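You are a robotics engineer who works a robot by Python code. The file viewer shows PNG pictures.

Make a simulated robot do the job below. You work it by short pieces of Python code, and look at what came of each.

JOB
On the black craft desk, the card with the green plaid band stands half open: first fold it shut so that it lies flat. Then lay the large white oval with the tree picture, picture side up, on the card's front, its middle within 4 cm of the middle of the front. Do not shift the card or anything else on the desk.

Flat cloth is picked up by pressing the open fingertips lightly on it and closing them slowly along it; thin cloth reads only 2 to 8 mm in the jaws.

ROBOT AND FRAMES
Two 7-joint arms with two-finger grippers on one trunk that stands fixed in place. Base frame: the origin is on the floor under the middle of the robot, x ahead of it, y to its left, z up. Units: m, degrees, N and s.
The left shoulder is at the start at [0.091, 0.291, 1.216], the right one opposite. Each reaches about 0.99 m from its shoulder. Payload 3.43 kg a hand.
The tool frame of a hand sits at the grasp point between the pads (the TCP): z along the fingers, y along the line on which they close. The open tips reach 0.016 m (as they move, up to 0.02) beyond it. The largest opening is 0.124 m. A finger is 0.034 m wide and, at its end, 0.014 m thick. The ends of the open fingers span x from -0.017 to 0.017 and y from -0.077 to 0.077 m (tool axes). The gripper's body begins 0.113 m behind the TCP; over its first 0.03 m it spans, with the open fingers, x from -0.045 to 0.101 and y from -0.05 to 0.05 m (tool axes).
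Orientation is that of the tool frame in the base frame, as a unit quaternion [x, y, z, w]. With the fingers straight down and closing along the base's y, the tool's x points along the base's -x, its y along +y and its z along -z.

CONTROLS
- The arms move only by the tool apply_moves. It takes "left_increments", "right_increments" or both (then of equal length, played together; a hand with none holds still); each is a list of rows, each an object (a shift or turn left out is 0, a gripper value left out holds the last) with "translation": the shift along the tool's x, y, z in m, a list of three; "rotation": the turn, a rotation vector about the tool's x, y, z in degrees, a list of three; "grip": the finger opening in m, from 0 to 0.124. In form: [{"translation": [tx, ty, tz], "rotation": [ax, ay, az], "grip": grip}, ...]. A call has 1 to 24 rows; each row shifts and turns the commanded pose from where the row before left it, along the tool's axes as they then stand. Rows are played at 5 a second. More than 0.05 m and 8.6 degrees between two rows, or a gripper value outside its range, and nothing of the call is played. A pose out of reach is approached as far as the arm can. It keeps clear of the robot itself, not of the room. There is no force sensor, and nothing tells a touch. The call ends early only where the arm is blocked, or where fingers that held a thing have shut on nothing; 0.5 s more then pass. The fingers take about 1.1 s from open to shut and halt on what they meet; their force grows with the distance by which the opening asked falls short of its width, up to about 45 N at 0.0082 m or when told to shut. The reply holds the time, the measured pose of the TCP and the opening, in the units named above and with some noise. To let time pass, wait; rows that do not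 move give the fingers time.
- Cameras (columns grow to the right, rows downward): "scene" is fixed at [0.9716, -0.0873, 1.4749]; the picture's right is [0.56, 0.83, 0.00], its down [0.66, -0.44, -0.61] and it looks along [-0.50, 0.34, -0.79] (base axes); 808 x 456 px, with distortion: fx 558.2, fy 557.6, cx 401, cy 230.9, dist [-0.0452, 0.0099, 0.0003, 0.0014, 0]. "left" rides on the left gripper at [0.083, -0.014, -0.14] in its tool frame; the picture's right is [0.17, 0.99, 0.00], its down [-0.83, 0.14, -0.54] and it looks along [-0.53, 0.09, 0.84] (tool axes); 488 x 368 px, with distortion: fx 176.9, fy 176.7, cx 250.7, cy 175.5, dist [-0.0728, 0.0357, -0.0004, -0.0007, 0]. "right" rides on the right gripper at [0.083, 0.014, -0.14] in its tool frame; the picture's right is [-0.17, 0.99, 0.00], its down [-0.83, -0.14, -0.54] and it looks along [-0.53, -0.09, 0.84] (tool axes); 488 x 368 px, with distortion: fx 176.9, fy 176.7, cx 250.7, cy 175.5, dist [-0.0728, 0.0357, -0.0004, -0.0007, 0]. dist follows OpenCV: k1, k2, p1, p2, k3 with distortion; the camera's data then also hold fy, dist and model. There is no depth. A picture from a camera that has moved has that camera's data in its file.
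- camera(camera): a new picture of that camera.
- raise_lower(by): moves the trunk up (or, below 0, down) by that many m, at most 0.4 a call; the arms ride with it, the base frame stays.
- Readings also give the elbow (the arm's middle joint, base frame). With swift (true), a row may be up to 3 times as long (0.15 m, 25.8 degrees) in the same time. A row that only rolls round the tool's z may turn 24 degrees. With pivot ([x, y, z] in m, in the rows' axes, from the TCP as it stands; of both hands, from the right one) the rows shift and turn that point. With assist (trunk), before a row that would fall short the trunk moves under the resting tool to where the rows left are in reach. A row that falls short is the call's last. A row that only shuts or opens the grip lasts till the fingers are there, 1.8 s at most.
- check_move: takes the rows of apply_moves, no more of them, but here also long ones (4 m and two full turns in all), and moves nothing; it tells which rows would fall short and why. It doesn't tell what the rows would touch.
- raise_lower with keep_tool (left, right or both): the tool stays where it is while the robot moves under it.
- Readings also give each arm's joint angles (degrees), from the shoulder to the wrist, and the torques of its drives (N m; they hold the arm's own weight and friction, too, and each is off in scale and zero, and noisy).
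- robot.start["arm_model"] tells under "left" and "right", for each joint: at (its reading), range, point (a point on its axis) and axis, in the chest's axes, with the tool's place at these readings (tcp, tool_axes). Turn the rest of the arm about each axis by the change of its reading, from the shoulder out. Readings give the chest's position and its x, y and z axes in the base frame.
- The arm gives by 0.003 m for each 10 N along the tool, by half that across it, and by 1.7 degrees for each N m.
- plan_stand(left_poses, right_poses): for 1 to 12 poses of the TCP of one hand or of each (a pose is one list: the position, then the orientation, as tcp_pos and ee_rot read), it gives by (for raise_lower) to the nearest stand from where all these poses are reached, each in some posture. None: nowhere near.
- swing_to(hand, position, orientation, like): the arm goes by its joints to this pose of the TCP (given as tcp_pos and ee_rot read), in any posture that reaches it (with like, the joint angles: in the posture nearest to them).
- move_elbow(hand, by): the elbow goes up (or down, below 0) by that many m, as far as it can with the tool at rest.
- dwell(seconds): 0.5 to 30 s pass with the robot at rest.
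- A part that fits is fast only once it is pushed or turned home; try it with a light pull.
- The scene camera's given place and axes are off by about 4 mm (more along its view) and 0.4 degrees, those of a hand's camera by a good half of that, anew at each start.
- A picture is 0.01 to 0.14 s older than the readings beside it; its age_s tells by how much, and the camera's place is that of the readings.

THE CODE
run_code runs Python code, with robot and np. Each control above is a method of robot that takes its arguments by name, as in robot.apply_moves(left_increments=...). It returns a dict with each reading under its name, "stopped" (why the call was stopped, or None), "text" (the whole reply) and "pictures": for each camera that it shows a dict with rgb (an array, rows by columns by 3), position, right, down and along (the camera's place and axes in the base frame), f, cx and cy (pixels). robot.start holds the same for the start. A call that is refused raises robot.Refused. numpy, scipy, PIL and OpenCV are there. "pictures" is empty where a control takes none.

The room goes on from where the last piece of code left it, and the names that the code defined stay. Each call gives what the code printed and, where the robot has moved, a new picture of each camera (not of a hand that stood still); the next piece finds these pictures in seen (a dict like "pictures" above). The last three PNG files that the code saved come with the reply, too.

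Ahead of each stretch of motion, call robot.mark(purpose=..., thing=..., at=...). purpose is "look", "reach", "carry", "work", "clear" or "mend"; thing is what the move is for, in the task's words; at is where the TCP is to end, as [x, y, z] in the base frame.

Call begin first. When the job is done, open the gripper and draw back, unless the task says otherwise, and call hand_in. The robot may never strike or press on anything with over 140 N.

Request:
begin()

```text
The code runs in /workdir/runs/start0.
t: 0.0
left_tcp_pos: [0.5901, 0.4422, 0.9805]
left_ee_rot: [0.0, 1.0, 0.0, 0.0]
left_width: 0.1238
left_joint angles: [-13.8, 140.6, 29.7, 96.8, -57.5, 28.8, 138.2]
left_joint torques: [22.66, 7.98, 7.33, -3.88, 0.1, -0.12, 0.01]
left_elbow: [0.3334, 0.525, 1.4088]
right_tcp_pos: [0.5127, 0.0142, 1.0686]
right_ee_rot: [0.0, 1.0, 0.0, 0.0]
right_width: 0.1236
right_joint angles: [163.2, -2.3, -113.1, 93.9, -62.1, 39.0, -172.5]
right_joint torques: [21.71, 4.63, 4.75, -5.78, 0.13, 0.13, 0.04]
right_elbow: [0.3877, -0.2473, 1.4548]
trunk travel left (down, up): [-0.37, 0.221]
chest position: [0.0741, -0.0002, 1.2264]
chest axes: [[0.8442, 0.0003, -0.536], [-0.0004, 1.0, 0.0], [0.536, 0.0002, 0.8442]]
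at 0 s; pictures: scene, right, left
```

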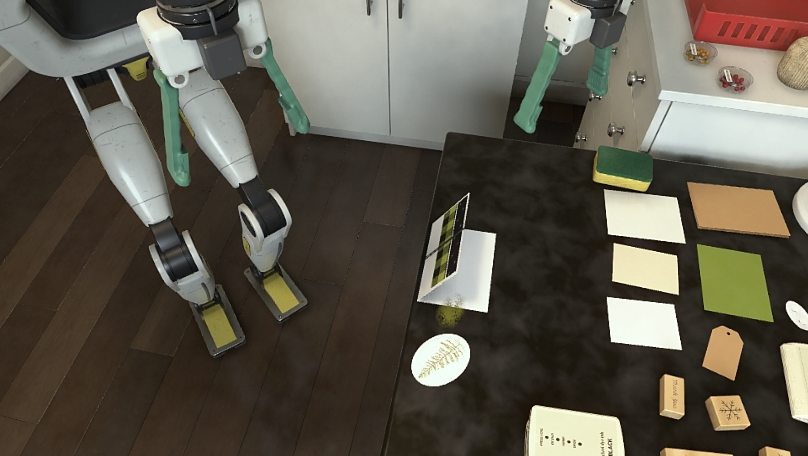

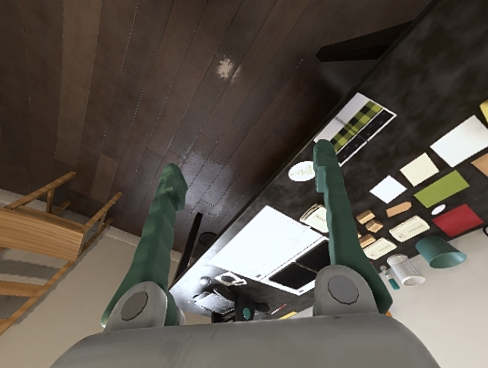

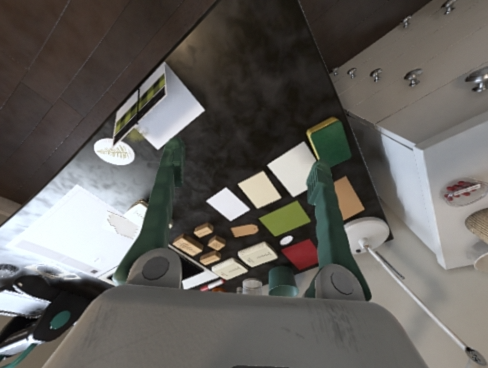

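```python
import cv2, numpy as np
from PIL import Image
S=robot.start
print(S.keys())
for k,p in S['pictures'].items():
    print(k,{a:(b if a!='rgb' else b.shape) for a,b in p.items()})
print(S['arm_model'])
def crop(p,x0,y0,x1,y1,s,name):
    im=cv2.resize(p['rgb'][y0:y1,x0:x1],None,fx=s,fy=s,interpolation=cv2.INTER_CUBIC)
    Image.fromarray(im).save(name)
P0=S['pictures']
crop(P0['scene'],380,170,560,410,5,'a.png')
crop(P0['left'],70,40,230,190,6,'b.png')
crop(P0['right'],270,70,420,200,6,'c.png')
```

```text
dict_keys(['stopped', 'text', 't', 'left_tcp_pos', 'left_ee_rot', 'left_width', 'left_joint angles', 'left_joint torques', 'left_elbow', 'right_tcp_pos', 'right_ee_rot', 'right_width', 'right_joint angles', 'right_joint torques', 'right_elbow', 'trunk travel left (down, up)', 'chest position', 'chest axes', 'pictures', 'arm_model'])
scene {'position': array([ 0.9716, -0.0873,  1.4749]), 'right': array([0.5593, 0.8289, 0.    ]), 'down': array([ 0.6584, -0.4443, -0.6076]), 'along': array([-0.5037,  0.3399, -0.7942]), 'f': 558.2, 'cx': 401.0, 'cy': 230.9, 'fy': 557.6, 'dist': array([-0.0452,  0.0099,  0.0003,  0.0014,  0.    ]), 'model': 'radial', 'age_s': 0.062, 'rgb': (456, 808, 3)}
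right {'position': array([0.4299, 0.029 , 1.2082]), 'right': array([1.635e-01, 9.866e-01, 8.000e-04]), 'down': array([ 0.8303, -0.138 ,  0.54  ]), 'along': array([ 0.5329, -0.0876, -0.8416]), 'f': 176.9, 'cx': 250.7, 'cy': 175.5, 'fy': 176.7, 'dist': array([-0.0728,  0.0357, -0.0004, -0.0007,  0.    ]), 'model': 'radial', 'age_s': 0.031, 'rgb': (368, 488, 3)}
left {'position': array([0.5068, 0.4286, 1.1201]), 'right': array([-1.654e-01,  9.862e-01,  2.000e-04]), 'down': array([0.8305, 0.1391, 0.5393]), 'along': array([ 0.5319,  0.0894, -0.8421]), 'f': 176.9, 'cx': 250.7, 'cy': 175.5, 'fy': 176.7, 'dist': array([-0.0728,  0.0357, -0.0004, -0.0007,  0.    ]), 'model': 'radial', 'age_s': 0.014, 'rgb': (368, 488, 3)}
{'left': {'at': [-13.84, 140.65, 29.69, 96.8, -57.5, 28.83, 138.16], 'range': [[-66.0, 170.0], [-23.0, 147.0], [-147.0, 147.0], [2.0, 144.0], [-84.0, 84.0], [-115.0, 115.0], [-172.0, 172.0]], 'point': [[0.02, 0.216, 0.0], [0.02, 0.291, 0.0], [0.0414, 0.3642, 0.0867], [0.1207, 0.5227, 0.292], [0.3748, 0.4163, 0.3184], [0.4369, 0.4421, 0.2745], [0.4664, 0.4421, 0.2281]], 'axis': [[0.0, -1.0, 0.0], [0.971, 0.0, -0.2392], [-0.185, -0.6341, -0.7508], [0.3492, 0.6717, -0.6533], [-0.2924, -0.5843, -0.757], [-0.5632, 0.745, -0.3575], [-0.5361, -0.0001, 0.8442]], 'slides': [False, False, False, False, False, False, False], 'tcp': [0.5682, 0.4421, 0.0677], 'tool_axes': [[-0.8442, 0.0, -0.5361], [-0.0001, 1.0, 0.0001], [0.5361, 0.0001, -0.8442]]}, 'right': {'at': [163.18, -2.29, -113.07, 93.9, -62.05, 38.95, -172.46], 'range': [[-66.0, 170.0], [-23.0, 147.0], [-147.0, 147.0], [2.0, 144.0], [-84.0, 84.0], [-115.0, 115.0], [-172.0, 172.0]], 'point': [[0.02, -0.2161, 0.0], [0.02, -0.291, 0.0], [0.0534, -0.2864, 0.1104], [0.143, -0.2461, 0.3633], [0.2476, 0.0086, 0.335], [0.3233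, 0.0152, 0.3091], [0.3528, 0.0152, 0.2627]], 'axis': [[0.0, -1.0, 0.0], [0.9572, 0.0, -0.2894], [0.2892, 0.0399, 0.9564], [-0.8852, 0.3915, 0.2513], [0.3133, 0.1023, 0.9441], [-0.1111, 0.9913, -0.0705], [0.5365, 0.0001, -0.8439]], 'slides': [False, False, False, False, False, False, False], 'tcp': [0.4547, 0.0153, 0.1024], 'tool_axes': [[-0.8439, -0.0003, -0.5365], [-0.0003, 1.0, -0.0001], [0.5365, 0.0001, -0.8439]]}}
at 0 s; pictures: a.png, b.png, c.png
```

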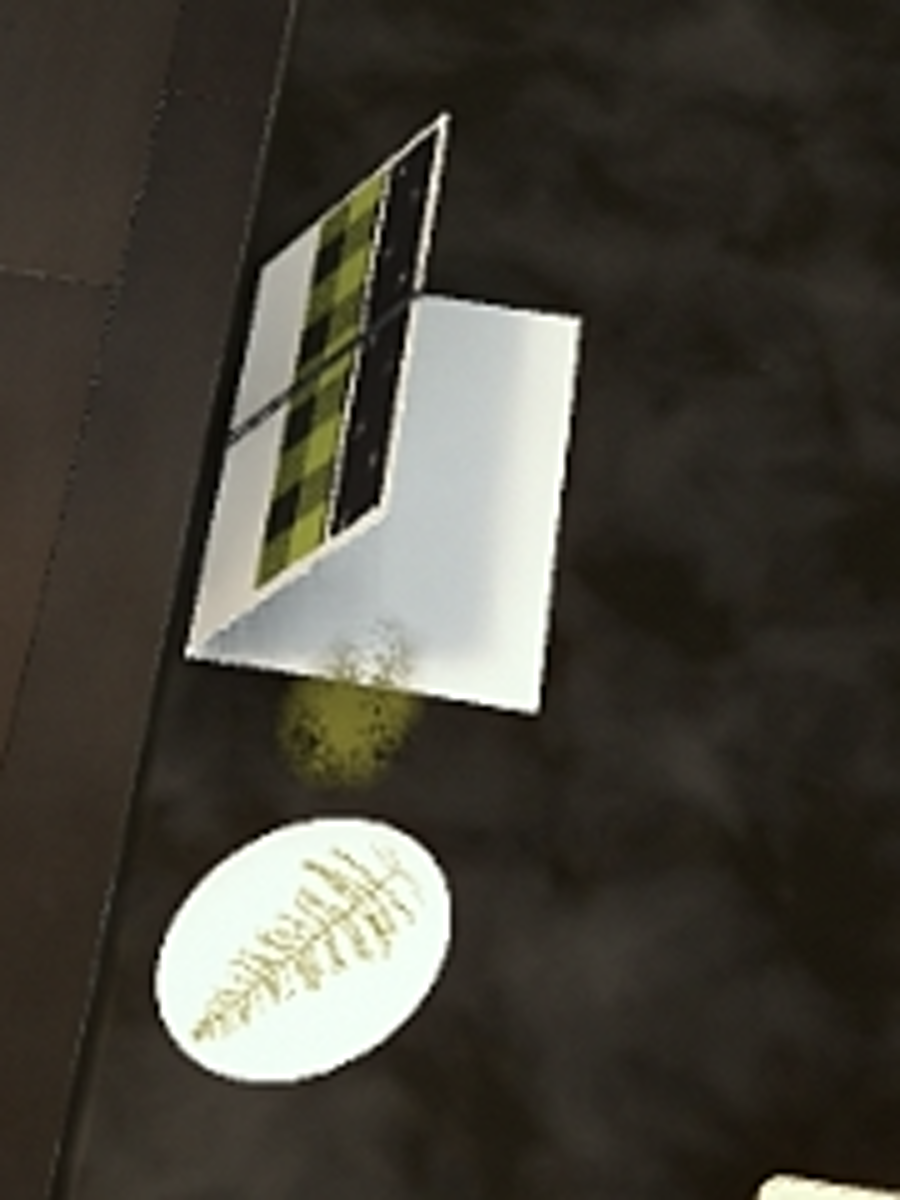

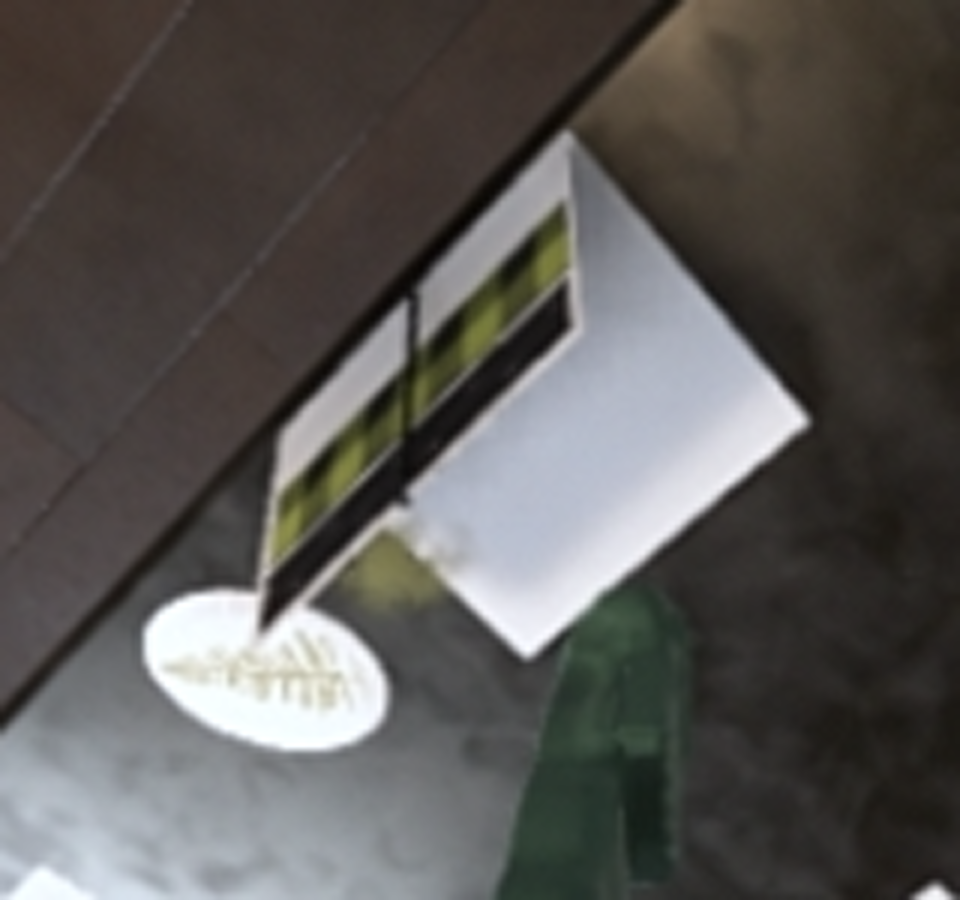

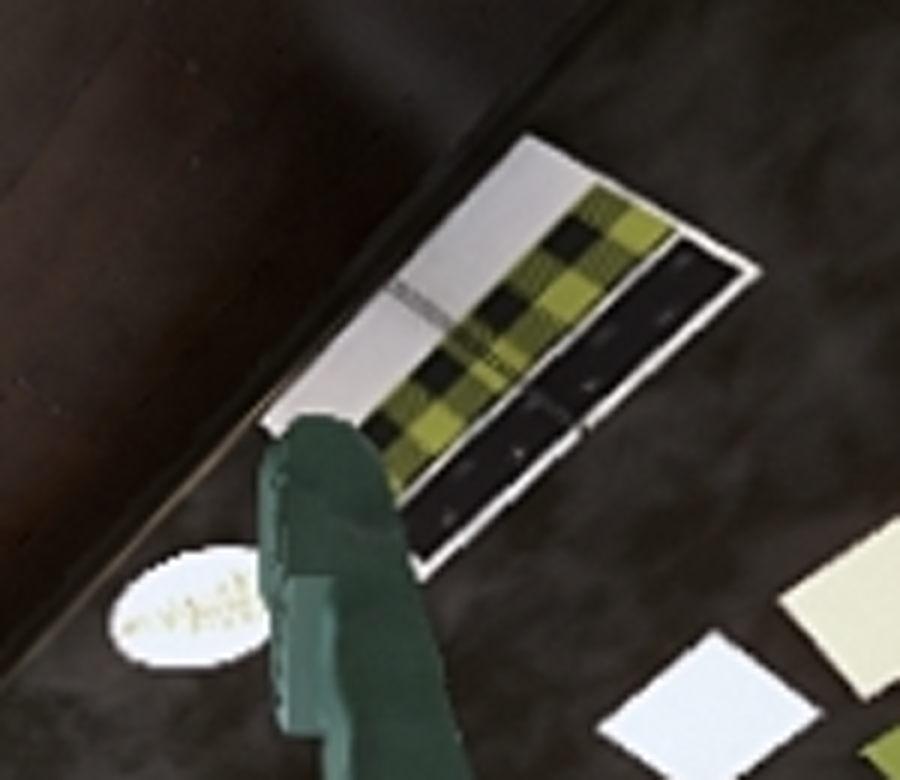

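```python
from scipy.spatial.transform import Rotation as Rot
np.set_printoptions(precision=4,suppress=True)
def K(p): return np.array([[p['f'],0,p['cx']],[0,p['fy'],p['cy']],[0,0,1]])
def ray(p,uv):
    x,y=cv2.undistortPointsIter(np.array([[uv]],float),K(p),np.array(p['dist']),None,None,(3,100,1e-10))[0,0]
    d=x*p['right']+y*p['down']+p['along']
    return np.array(p['position']),d/np.linalg.norm(d)
def proj(p,X):
    X=np.atleast_2d(X)-p['position']
    c=np.stack([X@p['right'],X@p['down'],X@p['along']],1)
    return cv2.projectPoints(c,np.zeros(3),np.zeros(3),K(p),np.array(p['dist']))[0][:,0]
def tri(obs):
    A=np.zeros((3,3));b=np.zeros(3)
    for p,uv in obs:
        o,d=ray(p,uv);M=np.eye(3)-np.outer(d,d);A+=M;b+=M@o
    X=np.linalg.solve(A,b)
    return X,[np.round(proj(p,X)[0]-uv,1) for p,uv in obs]
def onz(p,uv,z):
    o,d=ray(p,uv);return o+d*(z-o[2])/d[2]
def uc(X,Y,x0,y0,s): return np.array([x0+(X+.5)/s-.5,y0+(Y+.5)/s-.5])
sc=lambda X,Y:(P0['scene'],uc(X,Y,380,170,5))
le=lambda X,Y:(P0['left'],uc(X,Y,70,40,6))
ri=lambda X,Y:(P0['right'],uc(X,Y,270,70,6))
obs={'A':[sc(262,268),le(568,130),ri(527,133)],'B':[sc(186,657),le(278,430),ri(260,420)],
'C':[sc(447,113),le(580,328),ri(762,270)],'D':[sc(388,513),le(258,640),ri(422,580)],
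'E':[sc(581,318),le(811,422)],'F':[sc(539,714),le(527,660)],'oval':[sc(304,950),le(266,670)],'tip':[sc(193,1037),le(163,668),ri(122,629)]}
pts={}
for k,o in obs.items():
    pts[k],e=tri(o);print(k,pts[k],e)
for a,b in ['AB','CD','EF','AC','BD','AE','BF']: print(a,b,np.linalg.norm(pts[a]-pts[b]))
crop(P0['scene'],400,110,808,456,3,'a.png')
crop(P0['left'],0,0,488,368,3,'b.png')
crop(P0['right'],0,0,488,368,3,'c.png')
```

```text
A [0.5255 0.2751 0.7494] [array([-0.3, -0.7]), array([0.5, 0.1]), array([-0.5,  0.4])]
B [0.6322 0.1684 0.7501] [array([-0.9, -1. ]), array([1.1, 0.9]), array([-0.4,  0.1])]
C [0.5637 0.3127 0.8409] [array([ 0.3, -1.6]), array([0.6, 0.5]), array([-1.5,  0.3])]
D [0.6687 0.2085 0.8392] [array([-0.4, -0.6]), array([0.1, 2.3]), array([-0.4, -1.4])]
E [0.6008 0.3496 0.7477] [array([-0.2, -0.1]), array([0.1, 0.2])]
F [0.7073 0.2437 0.7488] [array([-0.6, -0.1]), array([0.3, 0.3])]
oval [0.7283 0.1409 0.7499] [array([-1.2, -0.4]), array([0.7, 0.6])]
tip [0.7334 0.1007 0.7519] [array([-0.5, -0.2]), array([0.2, 0.7]), array([-0. , -0.3])]
A B 0.15083380980055117
C D 0.14793827485011113
E F 0.15020201551736823
A C 0.10601379014305189
B D 0.104322449629953
A E 0.1059555178921303
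B F 0.10632975382316934
at 0 s; pictures: a.png, b.png, c.png
```

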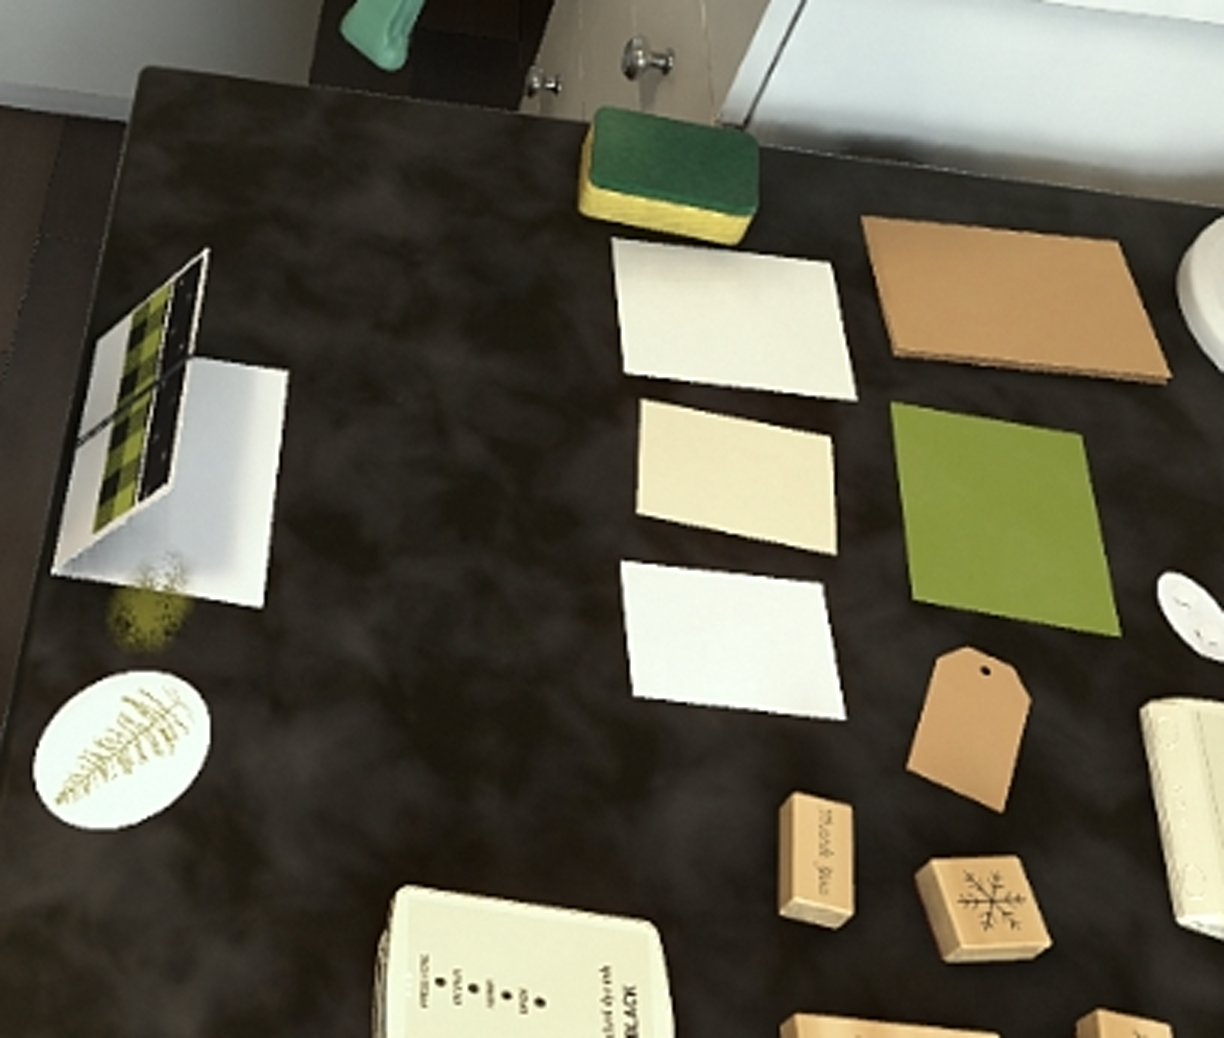

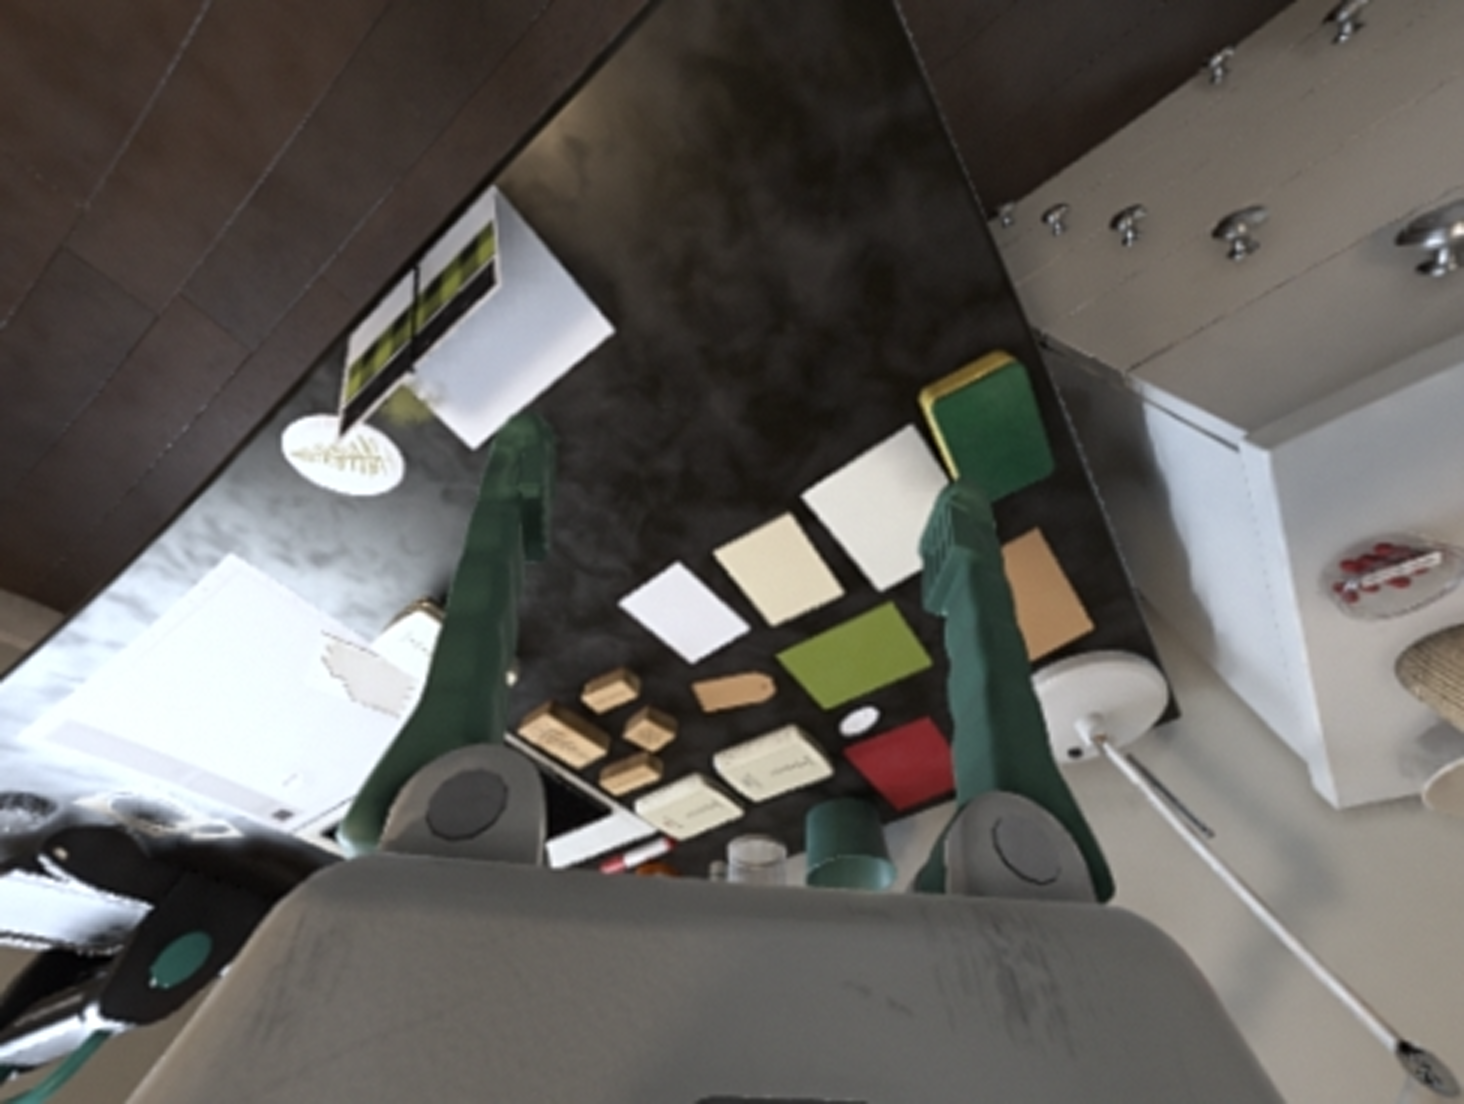

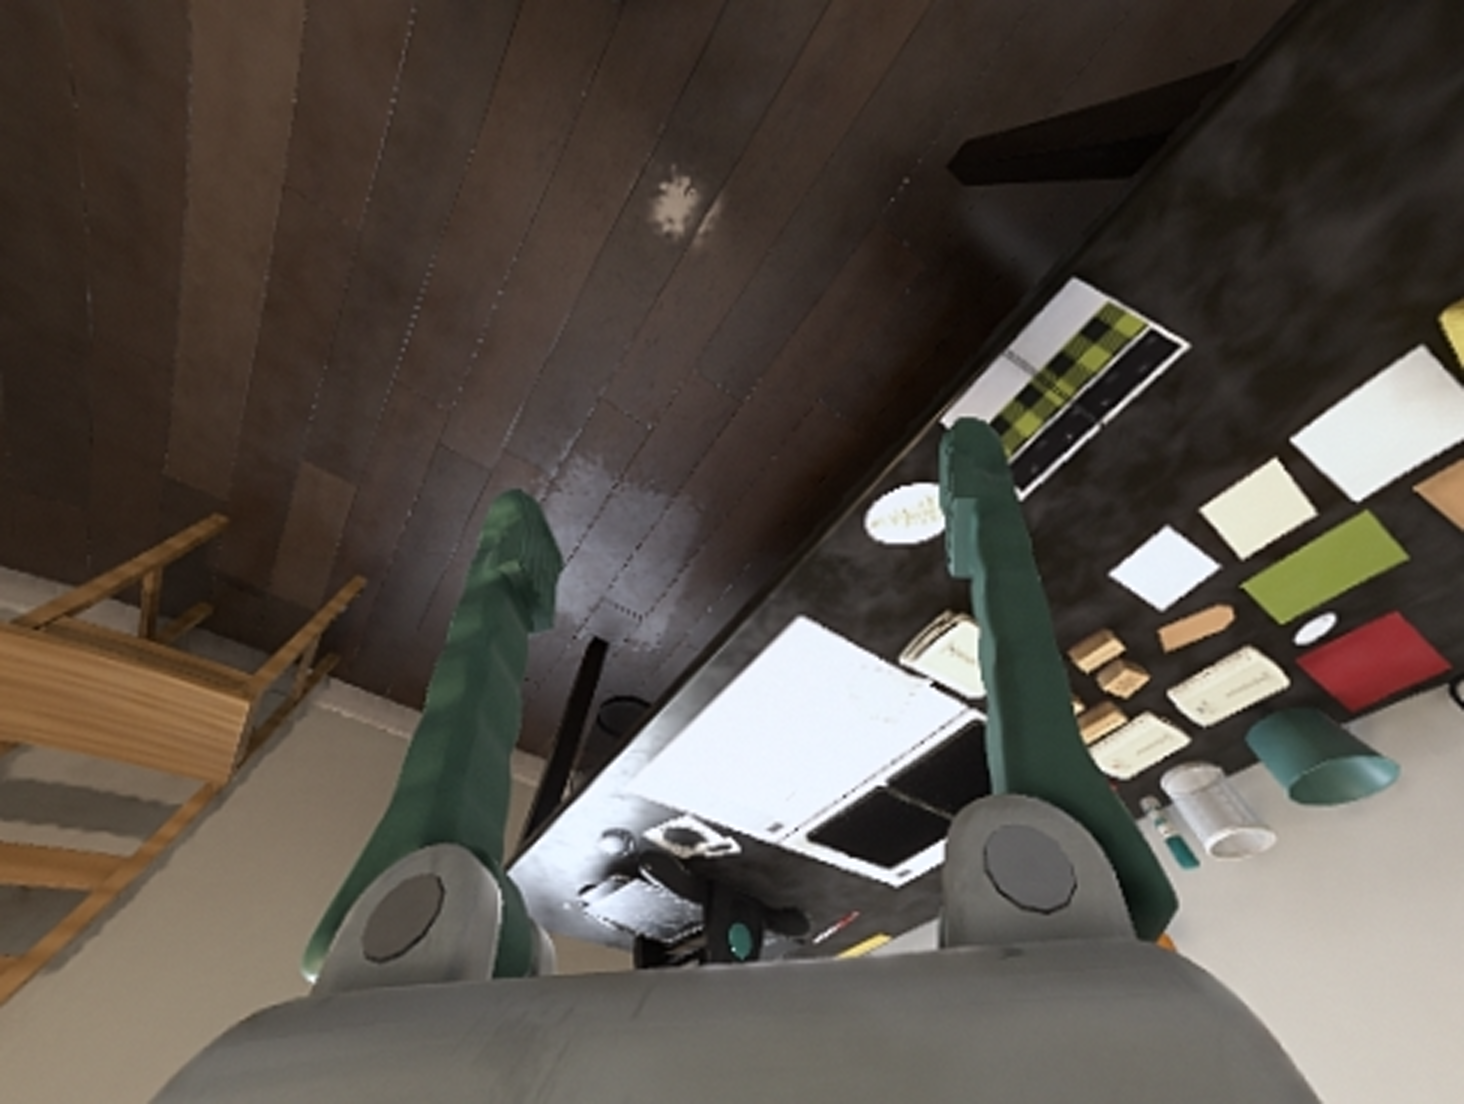

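```python
def avg(cam,n=6):
    ps=[robot.camera(camera=cam)['pictures'][cam] for i in range(n)]
    p=dict(ps[-1]);p['rgb']=np.mean([q['rgb'].astype(float) for q in ps],0).round().astype(np.uint8)
    for k in ['position','right','down','along']: p[k]=np.mean([q[k] for q in ps],0)
    return p
PS=avg('scene');PL=avg('left');PR=avg('right')
U=np.array([1,1,0])/2**.5;V=np.array([1,-1,0])/2**.5;Z=np.array([0,0,1.])
def W(u,v,z): return u*U+v*V+z*Z
def D(X): return np.array([X@U,X@V,X@Z]).T
def ortho(p,z,u0=0.5,u1=0.75,v0=0.12,v1=0.52,res=0.0004,grid=True):
    us=np.arange(u1,u0,-res);vs=np.arange(v0,v1,res)
    vv,uu=np.meshgrid(vs,us)
    X=uu[...,None]*U+vv[...,None]*V+z*Z
    q=proj(p,X.reshape(-1,3)).reshape(*uu.shape,2).astype(np.float32)
    im=cv2.remap(p['rgb'],q[...,0],q[...,1],cv2.INTER_CUBIC)
    im=(255*(im/255.)**0.7).astype(np.uint8)
    if grid:
        for u in np.arange(np.ceil(u0/0.02)*0.02,u1,0.02):
            y=int(round((u1-u)/res));cv2.line(im,(0,y),(15,y),(255,0,0),1);cv2.putText(im,'%.2f'%u,(17,y+4),0,0.4,(255,255,0),1)
            for v in np.arange(np.ceil(v0/0.02)*0.02,v1,0.02):
                cv2.circle(im,(int(round((v-v0)/res)),y),1,(255,0,0),-1)
        for v in np.arange(np.ceil(v0/0.02)*0.02,v1,0.02):
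            x=int(round((v-v0)/res));cv2.putText(im,'%.2f'%v,(x-14,12),0,0.4,(255,255,0),1)
    return im
Image.fromarray(ortho(PS,0.749)).save('a.png');Image.fromarray(ortho(PL,0.749)).save('b.png');Image.fromarray(ortho(PR,0.749)).save('c.png')
for k in pts: print(k,D(pts[k]))
```

```text
A [0.5661 0.1771 0.7494]
B [0.5662 0.328  0.7501]
C [0.6197 0.1775 0.8409]
D [0.6203 0.3254 0.8392]
E [0.6721 0.1776 0.7477]
F [0.6725 0.3278 0.7488]
oval [0.6146 0.4154 0.7499]
tip [0.5898 0.4473 0.7519]
at 0 s; pictures: a.png, b.png, c.png
```

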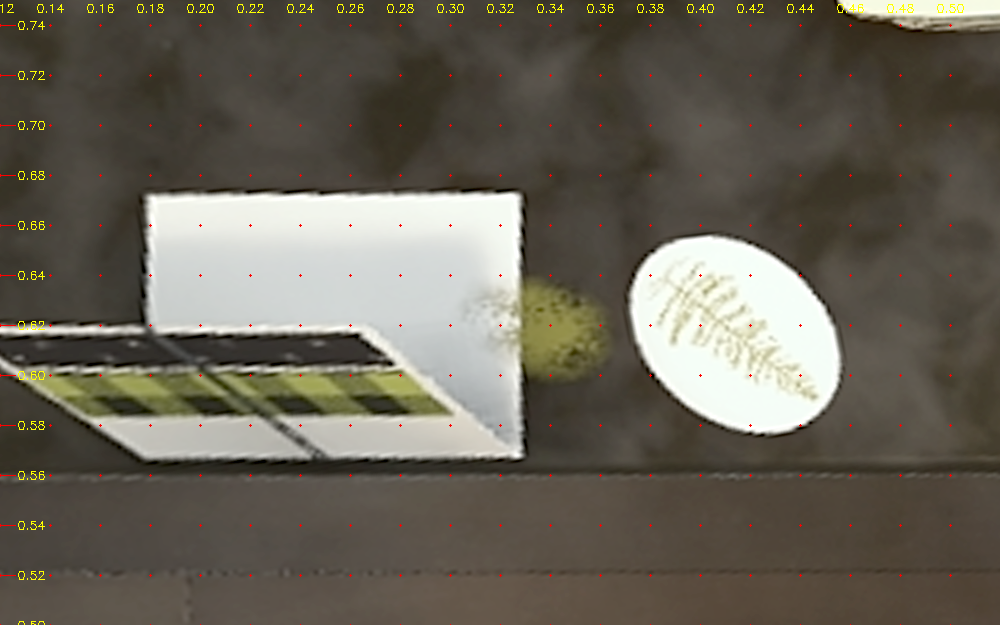

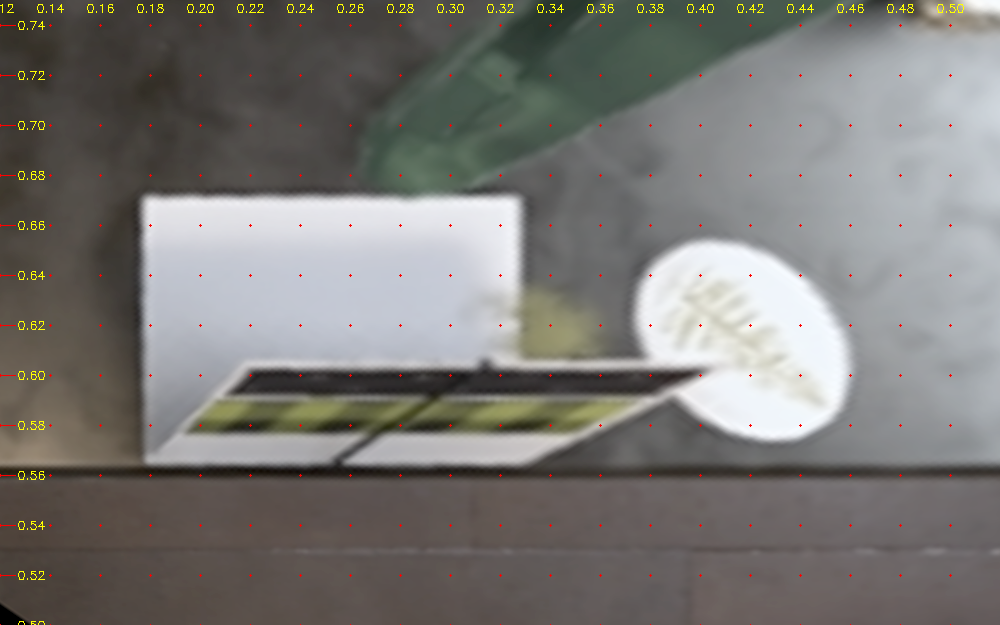

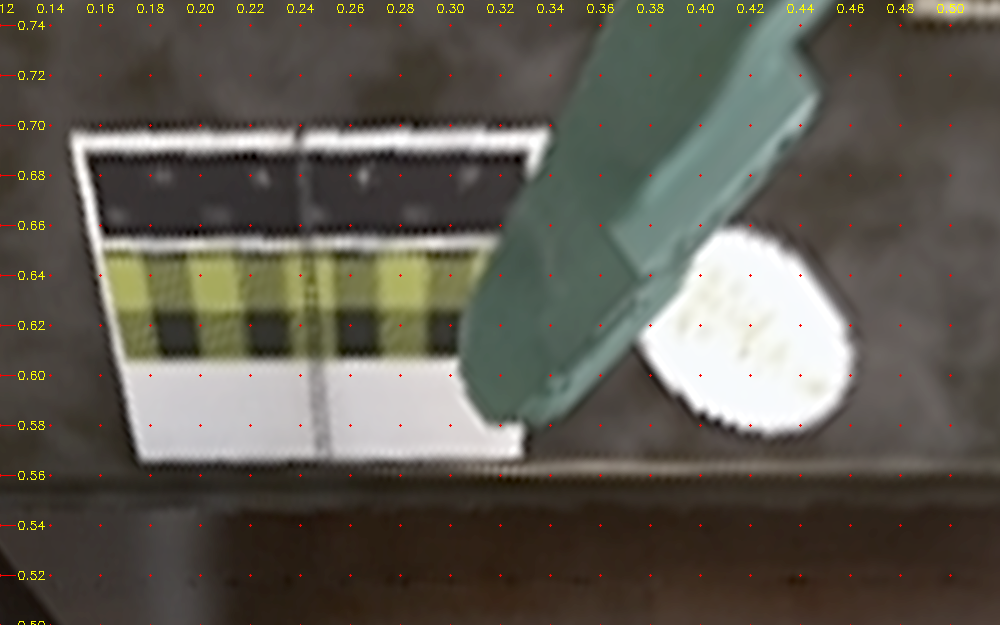

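```python
crop(PS,130,0,330,200,5,'a.png')
crop(PS,500,0,640,150,7,'b.png')
crop(PR,130,120,370,290,5,'c.png')
```

```text
at 0 s; pictures: a.png, b.png, c.png
```

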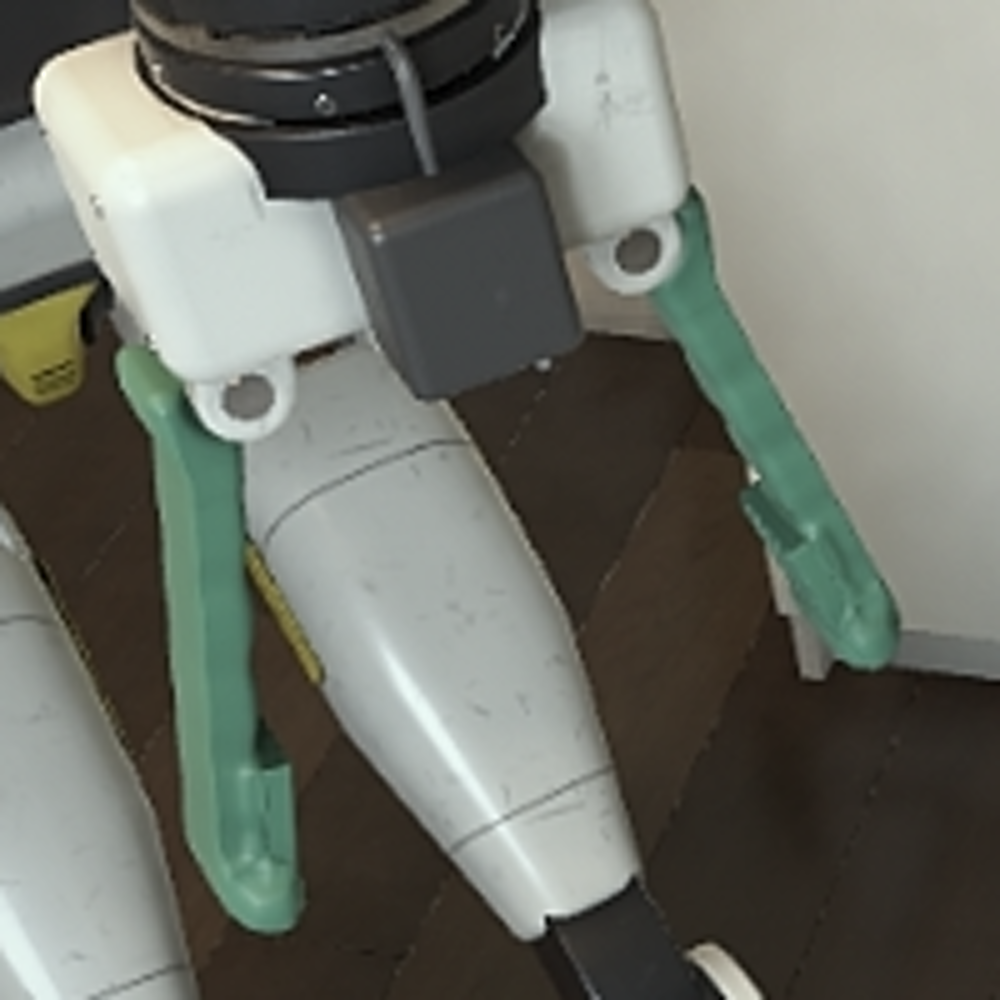

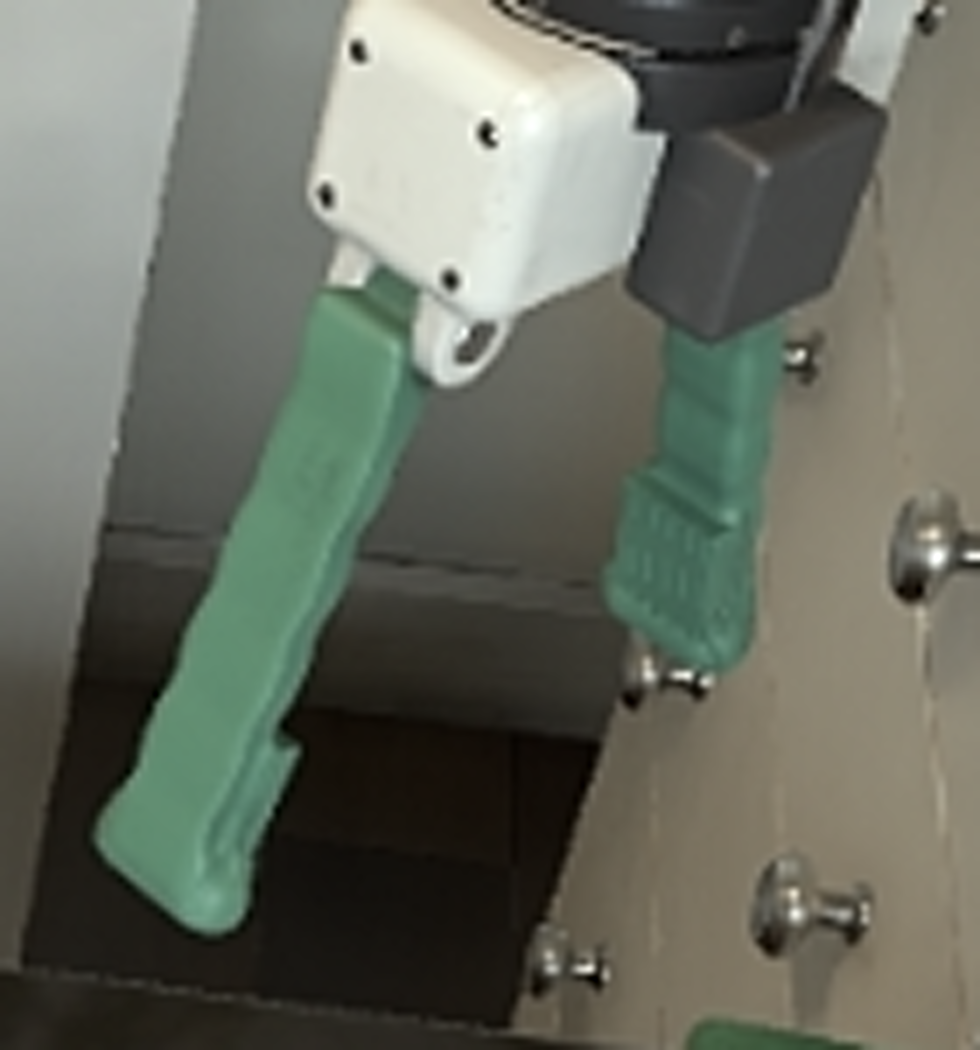

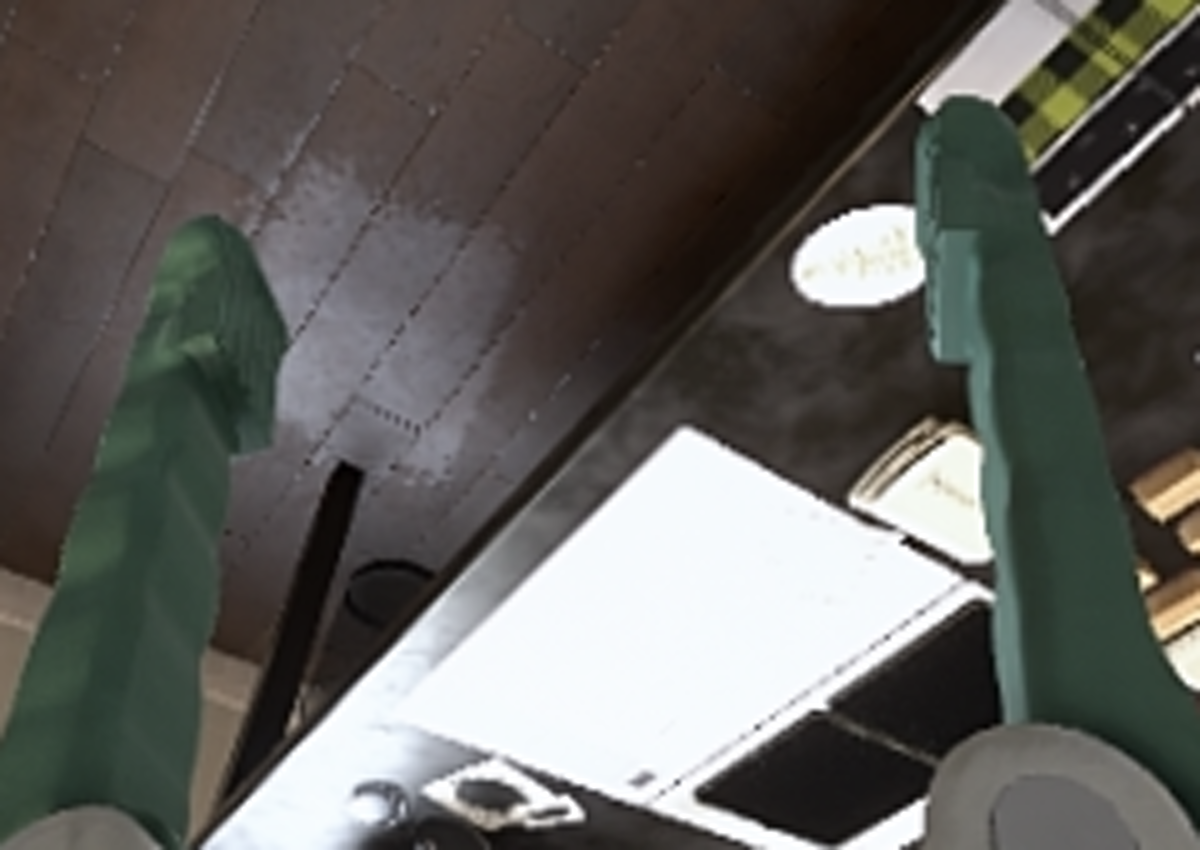

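```python
from scipy.spatial.transform import Slerp
cmd={h:[np.array(S[h+'_tcp_pos'],float),Rot.from_quat(S[h+'_ee_rot'])] for h in ['left','right']}
R0=Rot.from_quat([0,1,0,0])
def Rdown(yaw): return Rot.from_euler('z',yaw,degrees=True)*R0
def rows_from(start,poses):
    p,R=start;rows=[]
    for q in poses:
        r={'translation':R.inv().apply(q[0]-p).tolist(),'rotation':(R.inv()*q[1]).as_rotvec(degrees=True).tolist()}
        if len(q)>2 and q[2] is not None: r['grip']=float(q[2])
        rows.append(r);p,R=q[0],q[1]
    return rows
def ease(n):
    t=np.arange(1,n+1)/n
    return 0.35*t+0.65*(0.5-0.5*np.cos(np.pi*t))
def bez(P,t):
    P=[np.array(x,float) for x in P]
    while len(P)>1: P=[(1-t)*a+t*b for a,b in zip(P[:-1],P[1:])]
    return P[0]
def curve(P,Ra,Rb,n,g=None):
    ts=np.linspace(0,1,200);X=np.array([bez(P,t) for t in ts]);s=np.r_[0,np.cumsum(np.linalg.norm(np.diff(X,axis=0),axis=1))];s/=s[-1]
    sl=Slerp([0,1],Rot.concatenate([Ra,Rb]))
    return [(bez(P,np.interp(e,s,ts)),sl(min(e,1)),None if g is None else g[0]+(g[1]-g[0])*min(1,e*1.25)) for e in ease(n)]
def stats(rows): return max(np.linalg.norm(r['translation']) for r in rows),max(np.linalg.norm(r['rotation']) for r in rows)
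def show(r,hs=('left','right')):
    print('t',r['t'],'stopped',r['stopped'])
    for h in hs:
        p=np.array(r[h+'_tcp_pos']);print(h,'uvz',D(p),'cmd',D(cmd[h][0]),'rot err',(Rot.from_quat(r[h+'_ee_rot'])*cmd[h][1].inv()).as_rotvec(degrees=True).round(2),'w',r[h+'_width'])
        print('   q',r[h+'_joint angles'],'tau',r[h+'_joint torques'])
def go(left=None,right=None):
    kw={}
    if left: kw['left_increments']=rows_from(cmd['left'],left)
    if right: kw['right_increments']=rows_from(cmd['right'],right)
    r=robot.apply_moves(**kw)
    if left: cmd['left']=[left[-1][0],left[-1][1]]
    if right: cmd['right']=[right[-1][0],right[-1][1]]
    show(r,[h for h,x in (('left',left),('right',right)) if x]);return r
# finger pivots
def tool(X,h='right'): return cmd[h][1].inv().apply(X-cmd[h][0])
for uv in [uc(402,917,0,0,3),uc(1030,869,0,0,3)]:
    o,d=ray(P0['right'],uv);o=tool(o);d=R0.inv().apply(d)
    print('pivot',[o+d*(x-o[0])/d[0] for x in (0.012,0.016,0.02)])
pre=W(0.574,0.2525,0.853)
L1=curve([cmd['left'][0],W(0.58,0.24,0.95),pre],cmd['left'][1],Rdown(-45),10,(0.124,0.02))
rows=rows_from(cmd['left'],L1+[(W(0.63,0.2525,0.77),Rdown(-45)),(W(0.626,0.402,0.77),Rdown(8)),(W(0.597,0.41,0.77),Rdown(-45))])
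print(stats(rows[:10]));print(robot.check_move(left_increments=rows)['text'])
RHa=Rot.from_matrix(np.c_[-V,Z,U]);RHb=Rot.from_matrix(np.c_[V,-Z,U])
for RH in (RHa,RHb):
    print('angle',np.degrees((RH*R0.inv()).magnitude()))
    path=curve([cmd['right'][0],W(0.42,0.41,0.8),W(0.48,0.41,0.752)],cmd['right'][1],RH,20)+[(W(0.54,0.41,0.752),RH),(W(0.54,0.2525,0.755),RH)]
    rows=rows_from(cmd['right'],path)
    print(stats(rows[:20]));print(robot.check_move(right_increments=rows)['text'])
```

```text
pivot [array([ 0.012 , -0.0436, -0.1107]), array([ 0.016 , -0.0403, -0.1124]), array([ 0.02 , -0.037, -0.114])]
pivot [array([ 0.012 ,  0.0361, -0.1107]), array([ 0.016 ,  0.0349, -0.1123]), array([ 0.02  ,  0.0337, -0.114 ])]
(np.float64(0.036127851967208864), np.float64(6.09437354273361))
left hand would fall short: row 8, 9, 10, 11, 12, 13 (row 8: joint 2, 5 at its end (1 is at the shoulder); short by 0.009 m and 1.0 degrees; another posture of the arm reaches the last pose; with assist the robot looks for a place from which the rows are in reach)
angle 98.42105811814942
(np.float64(0.023499683709954287), np.float64(6.726213329074637))
right hand would fall short: row 12, 13, 14, 15, 16, 17, 18, 19, 20, 21, 22 (row 12: joint 3, 7 at its end (1 is at the shoulder); short by 0.018 m and 5.0 degrees; another posture of the arm reaches the last pose; with assist the robot looks for a place from which the rows are in reach)
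angle 148.60028519008097
(np.float64(0.023499683709954287), np.float64(10.155521979350654))
right hand would fall short: row 3, 4, 5, 6, 7, 8, 9, 10, 11, 12, 13, 14, 15, 16, 17, 18, 19, 20, 21, 22 (row 3: the arm would meet the robot's body; short by 0.016 m and 7.0 degrees; another posture of the arm reaches the last pose; with assist the robot looks for a place from which the rows are in reach)
at 0 s; pictures: scene
```

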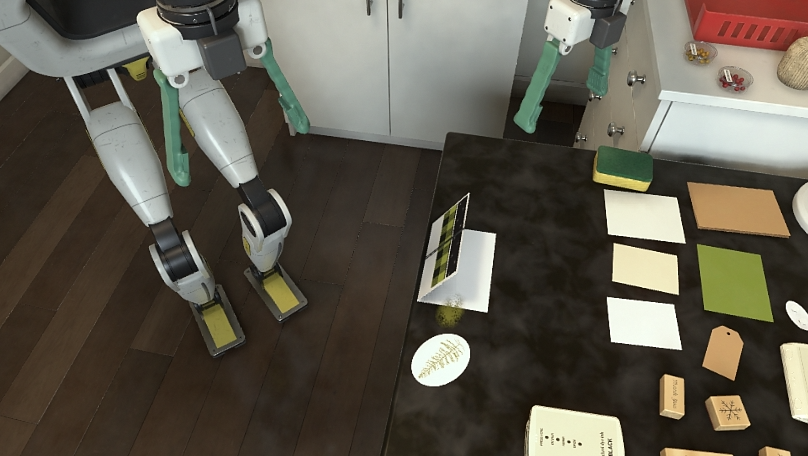

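```python
from scipy.optimize import least_squares
AM=S['arm_model']
chest=[np.array(S['chest position']),np.array(S['chest axes']).T]
def rod(a,t):
    a=np.array(a)/np.linalg.norm(a);Kx=np.array([[0,-a[2],a[1]],[a[2],0,-a[0]],[-a[1],a[0],0]])
    return np.eye(3)+np.sin(t)*Kx+(1-np.cos(t))*Kx@Kx
def fk(h,q,full=False):
    m=AM[h];R=np.eye(3);t=np.zeros(3);js=[]
    for i in range(7):
        p=np.array(m['point'][i]);js.append(chest[0]+chest[1]@(R@p+t))
        Ri=rod(m['axis'][i],np.radians(q[i]-m['at'][i]))
        t=t+R@(p-Ri@p);R=R@Ri
    P=chest[0]+chest[1]@(R@np.array(m['tcp'])+t);Rt=chest[1]@R@np.array(m['tool_axes']).T
    return (P,Rt,np.array(js)) if full else (P,Rt)
for h in AM: print(fk(h,AM[h]['at'],True))
def ik(h,p,R,q0,w=1e-5,mid=0):
    rg=np.array(AM[h]['range']);Rm=R.as_matrix();c=rg.mean(1);hw=(rg[:,1]-rg[:,0])/2
    def f(q):
        P,Rt=fk(h,q);E=Rt@Rm.T
        return np.r_[P-p,0.3*Rot.from_matrix(E).as_rotvec(),w*(q-q0),mid*((q-c)/hw)**3]
    s=least_squares(f,np.clip(q0,rg[:,0]+.1,rg[:,1]-.1),bounds=(rg[:,0],rg[:,1]),max_nfev=60)
    return s.x,np.linalg.norm(s.fun[:6])
rng=np.random.default_rng(0)
def sols(h,p,R,n=16):
    rg=np.array(AM[h]['range']);out=[]
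    for i in range(n):
        q0=np.array(AM[h]['at']) if i==0 else rng.uniform(rg[:,0],rg[:,1])
        q,e=ik(h,p,R,q0,0,0.003)
        if e<0.002 and all(np.abs(q-o).max()>15 for o in out): out.append(q);print('  ',i,q.round(0),'elbow',fk(h,q,True)[2][3].round(2))
    return out
print('L fold');sols('left',W(0.63,0.2525,0.77),Rdown(-45))
print('L oval');sols('left',W(0.626,0.402,0.77),Rdown(8))
print('R a');sols('right',W(0.54,0.41,0.752),RHa)
print('R b');sols('right',W(0.54,0.41,0.752),RHb)
print('R fold');sols('right',W(0.63,0.2525,0.77),Rdown(-45))
print('R oval');sols('right',W(0.626,0.402,0.77),Rdown(8))
```

```text
(array([0.5899, 0.4421, 0.979 ]), array([[-1.    , -0.0004,  0.0001],
       [-0.0004,  1.    ,  0.0001],
       [-0.0001,  0.0001, -1.    ]]), array([[0.0909, 0.2158, 1.2157],
       [0.0909, 0.2908, 1.2157],
       [0.1554, 0.364 , 1.2774],
       [0.3323, 0.5226, 1.4082],
       [0.561 , 0.4163, 1.2943],
       [0.5899, 0.4421, 1.224 ],
       [0.5899, 0.4421, 1.169 ]]))
(array([0.5128, 0.0153, 1.0691]), array([[-1.    , -0.0007,  0.0006],
       [-0.0007,  1.    ,  0.0001],
       [-0.0006,  0.0001, -1.    ]]), array([[ 0.0911, -0.2163,  1.2157],
       [ 0.0911, -0.2912,  1.2157],
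       [ 0.1785, -0.2866,  1.291 ],
       [ 0.3896, -0.2462,  1.4564],
       [ 0.4627,  0.0085,  1.3765],
       [ 0.5127,  0.0152,  1.3141],
       [ 0.5127,  0.0152,  1.2591]]))
L fold
   5 [ 123.   28. -115.   82.  -66.    4.  100.] elbow [0.44 0.45 1.21]
   12 [138. -23. 147.  87.  40.  16. 160.] elbow [0.45 0.16 1.29]
L oval
   1 [117. -22. 113.  33.  71.  18. -97.] elbow [0.45 0.17 1.17]
   3 [  78.   -8.  -14.   56.   19. -103.    5.] elbow [0.38 0.23 0.97]
   4 [ 117.   -1. -115.   34.  -71.   18.  137.] elbow [0.47 0.26 1.17]
   7 [  81.   -9.    3.   51.  -42. -102.   54.] elbow [0.4  0.23 0.99]
R a
   5 [ 52.   5. -49.  67.   1.  13. 108.] elbow [ 0.24 -0.3   0.86]
R b
   2 [ 60.  10. -69.  66.  19.  11. -55.] elbow [ 0.28 -0.33  0.88]
R fold
R oval
at 0 s; pictures: none, as the robot has not moved
```

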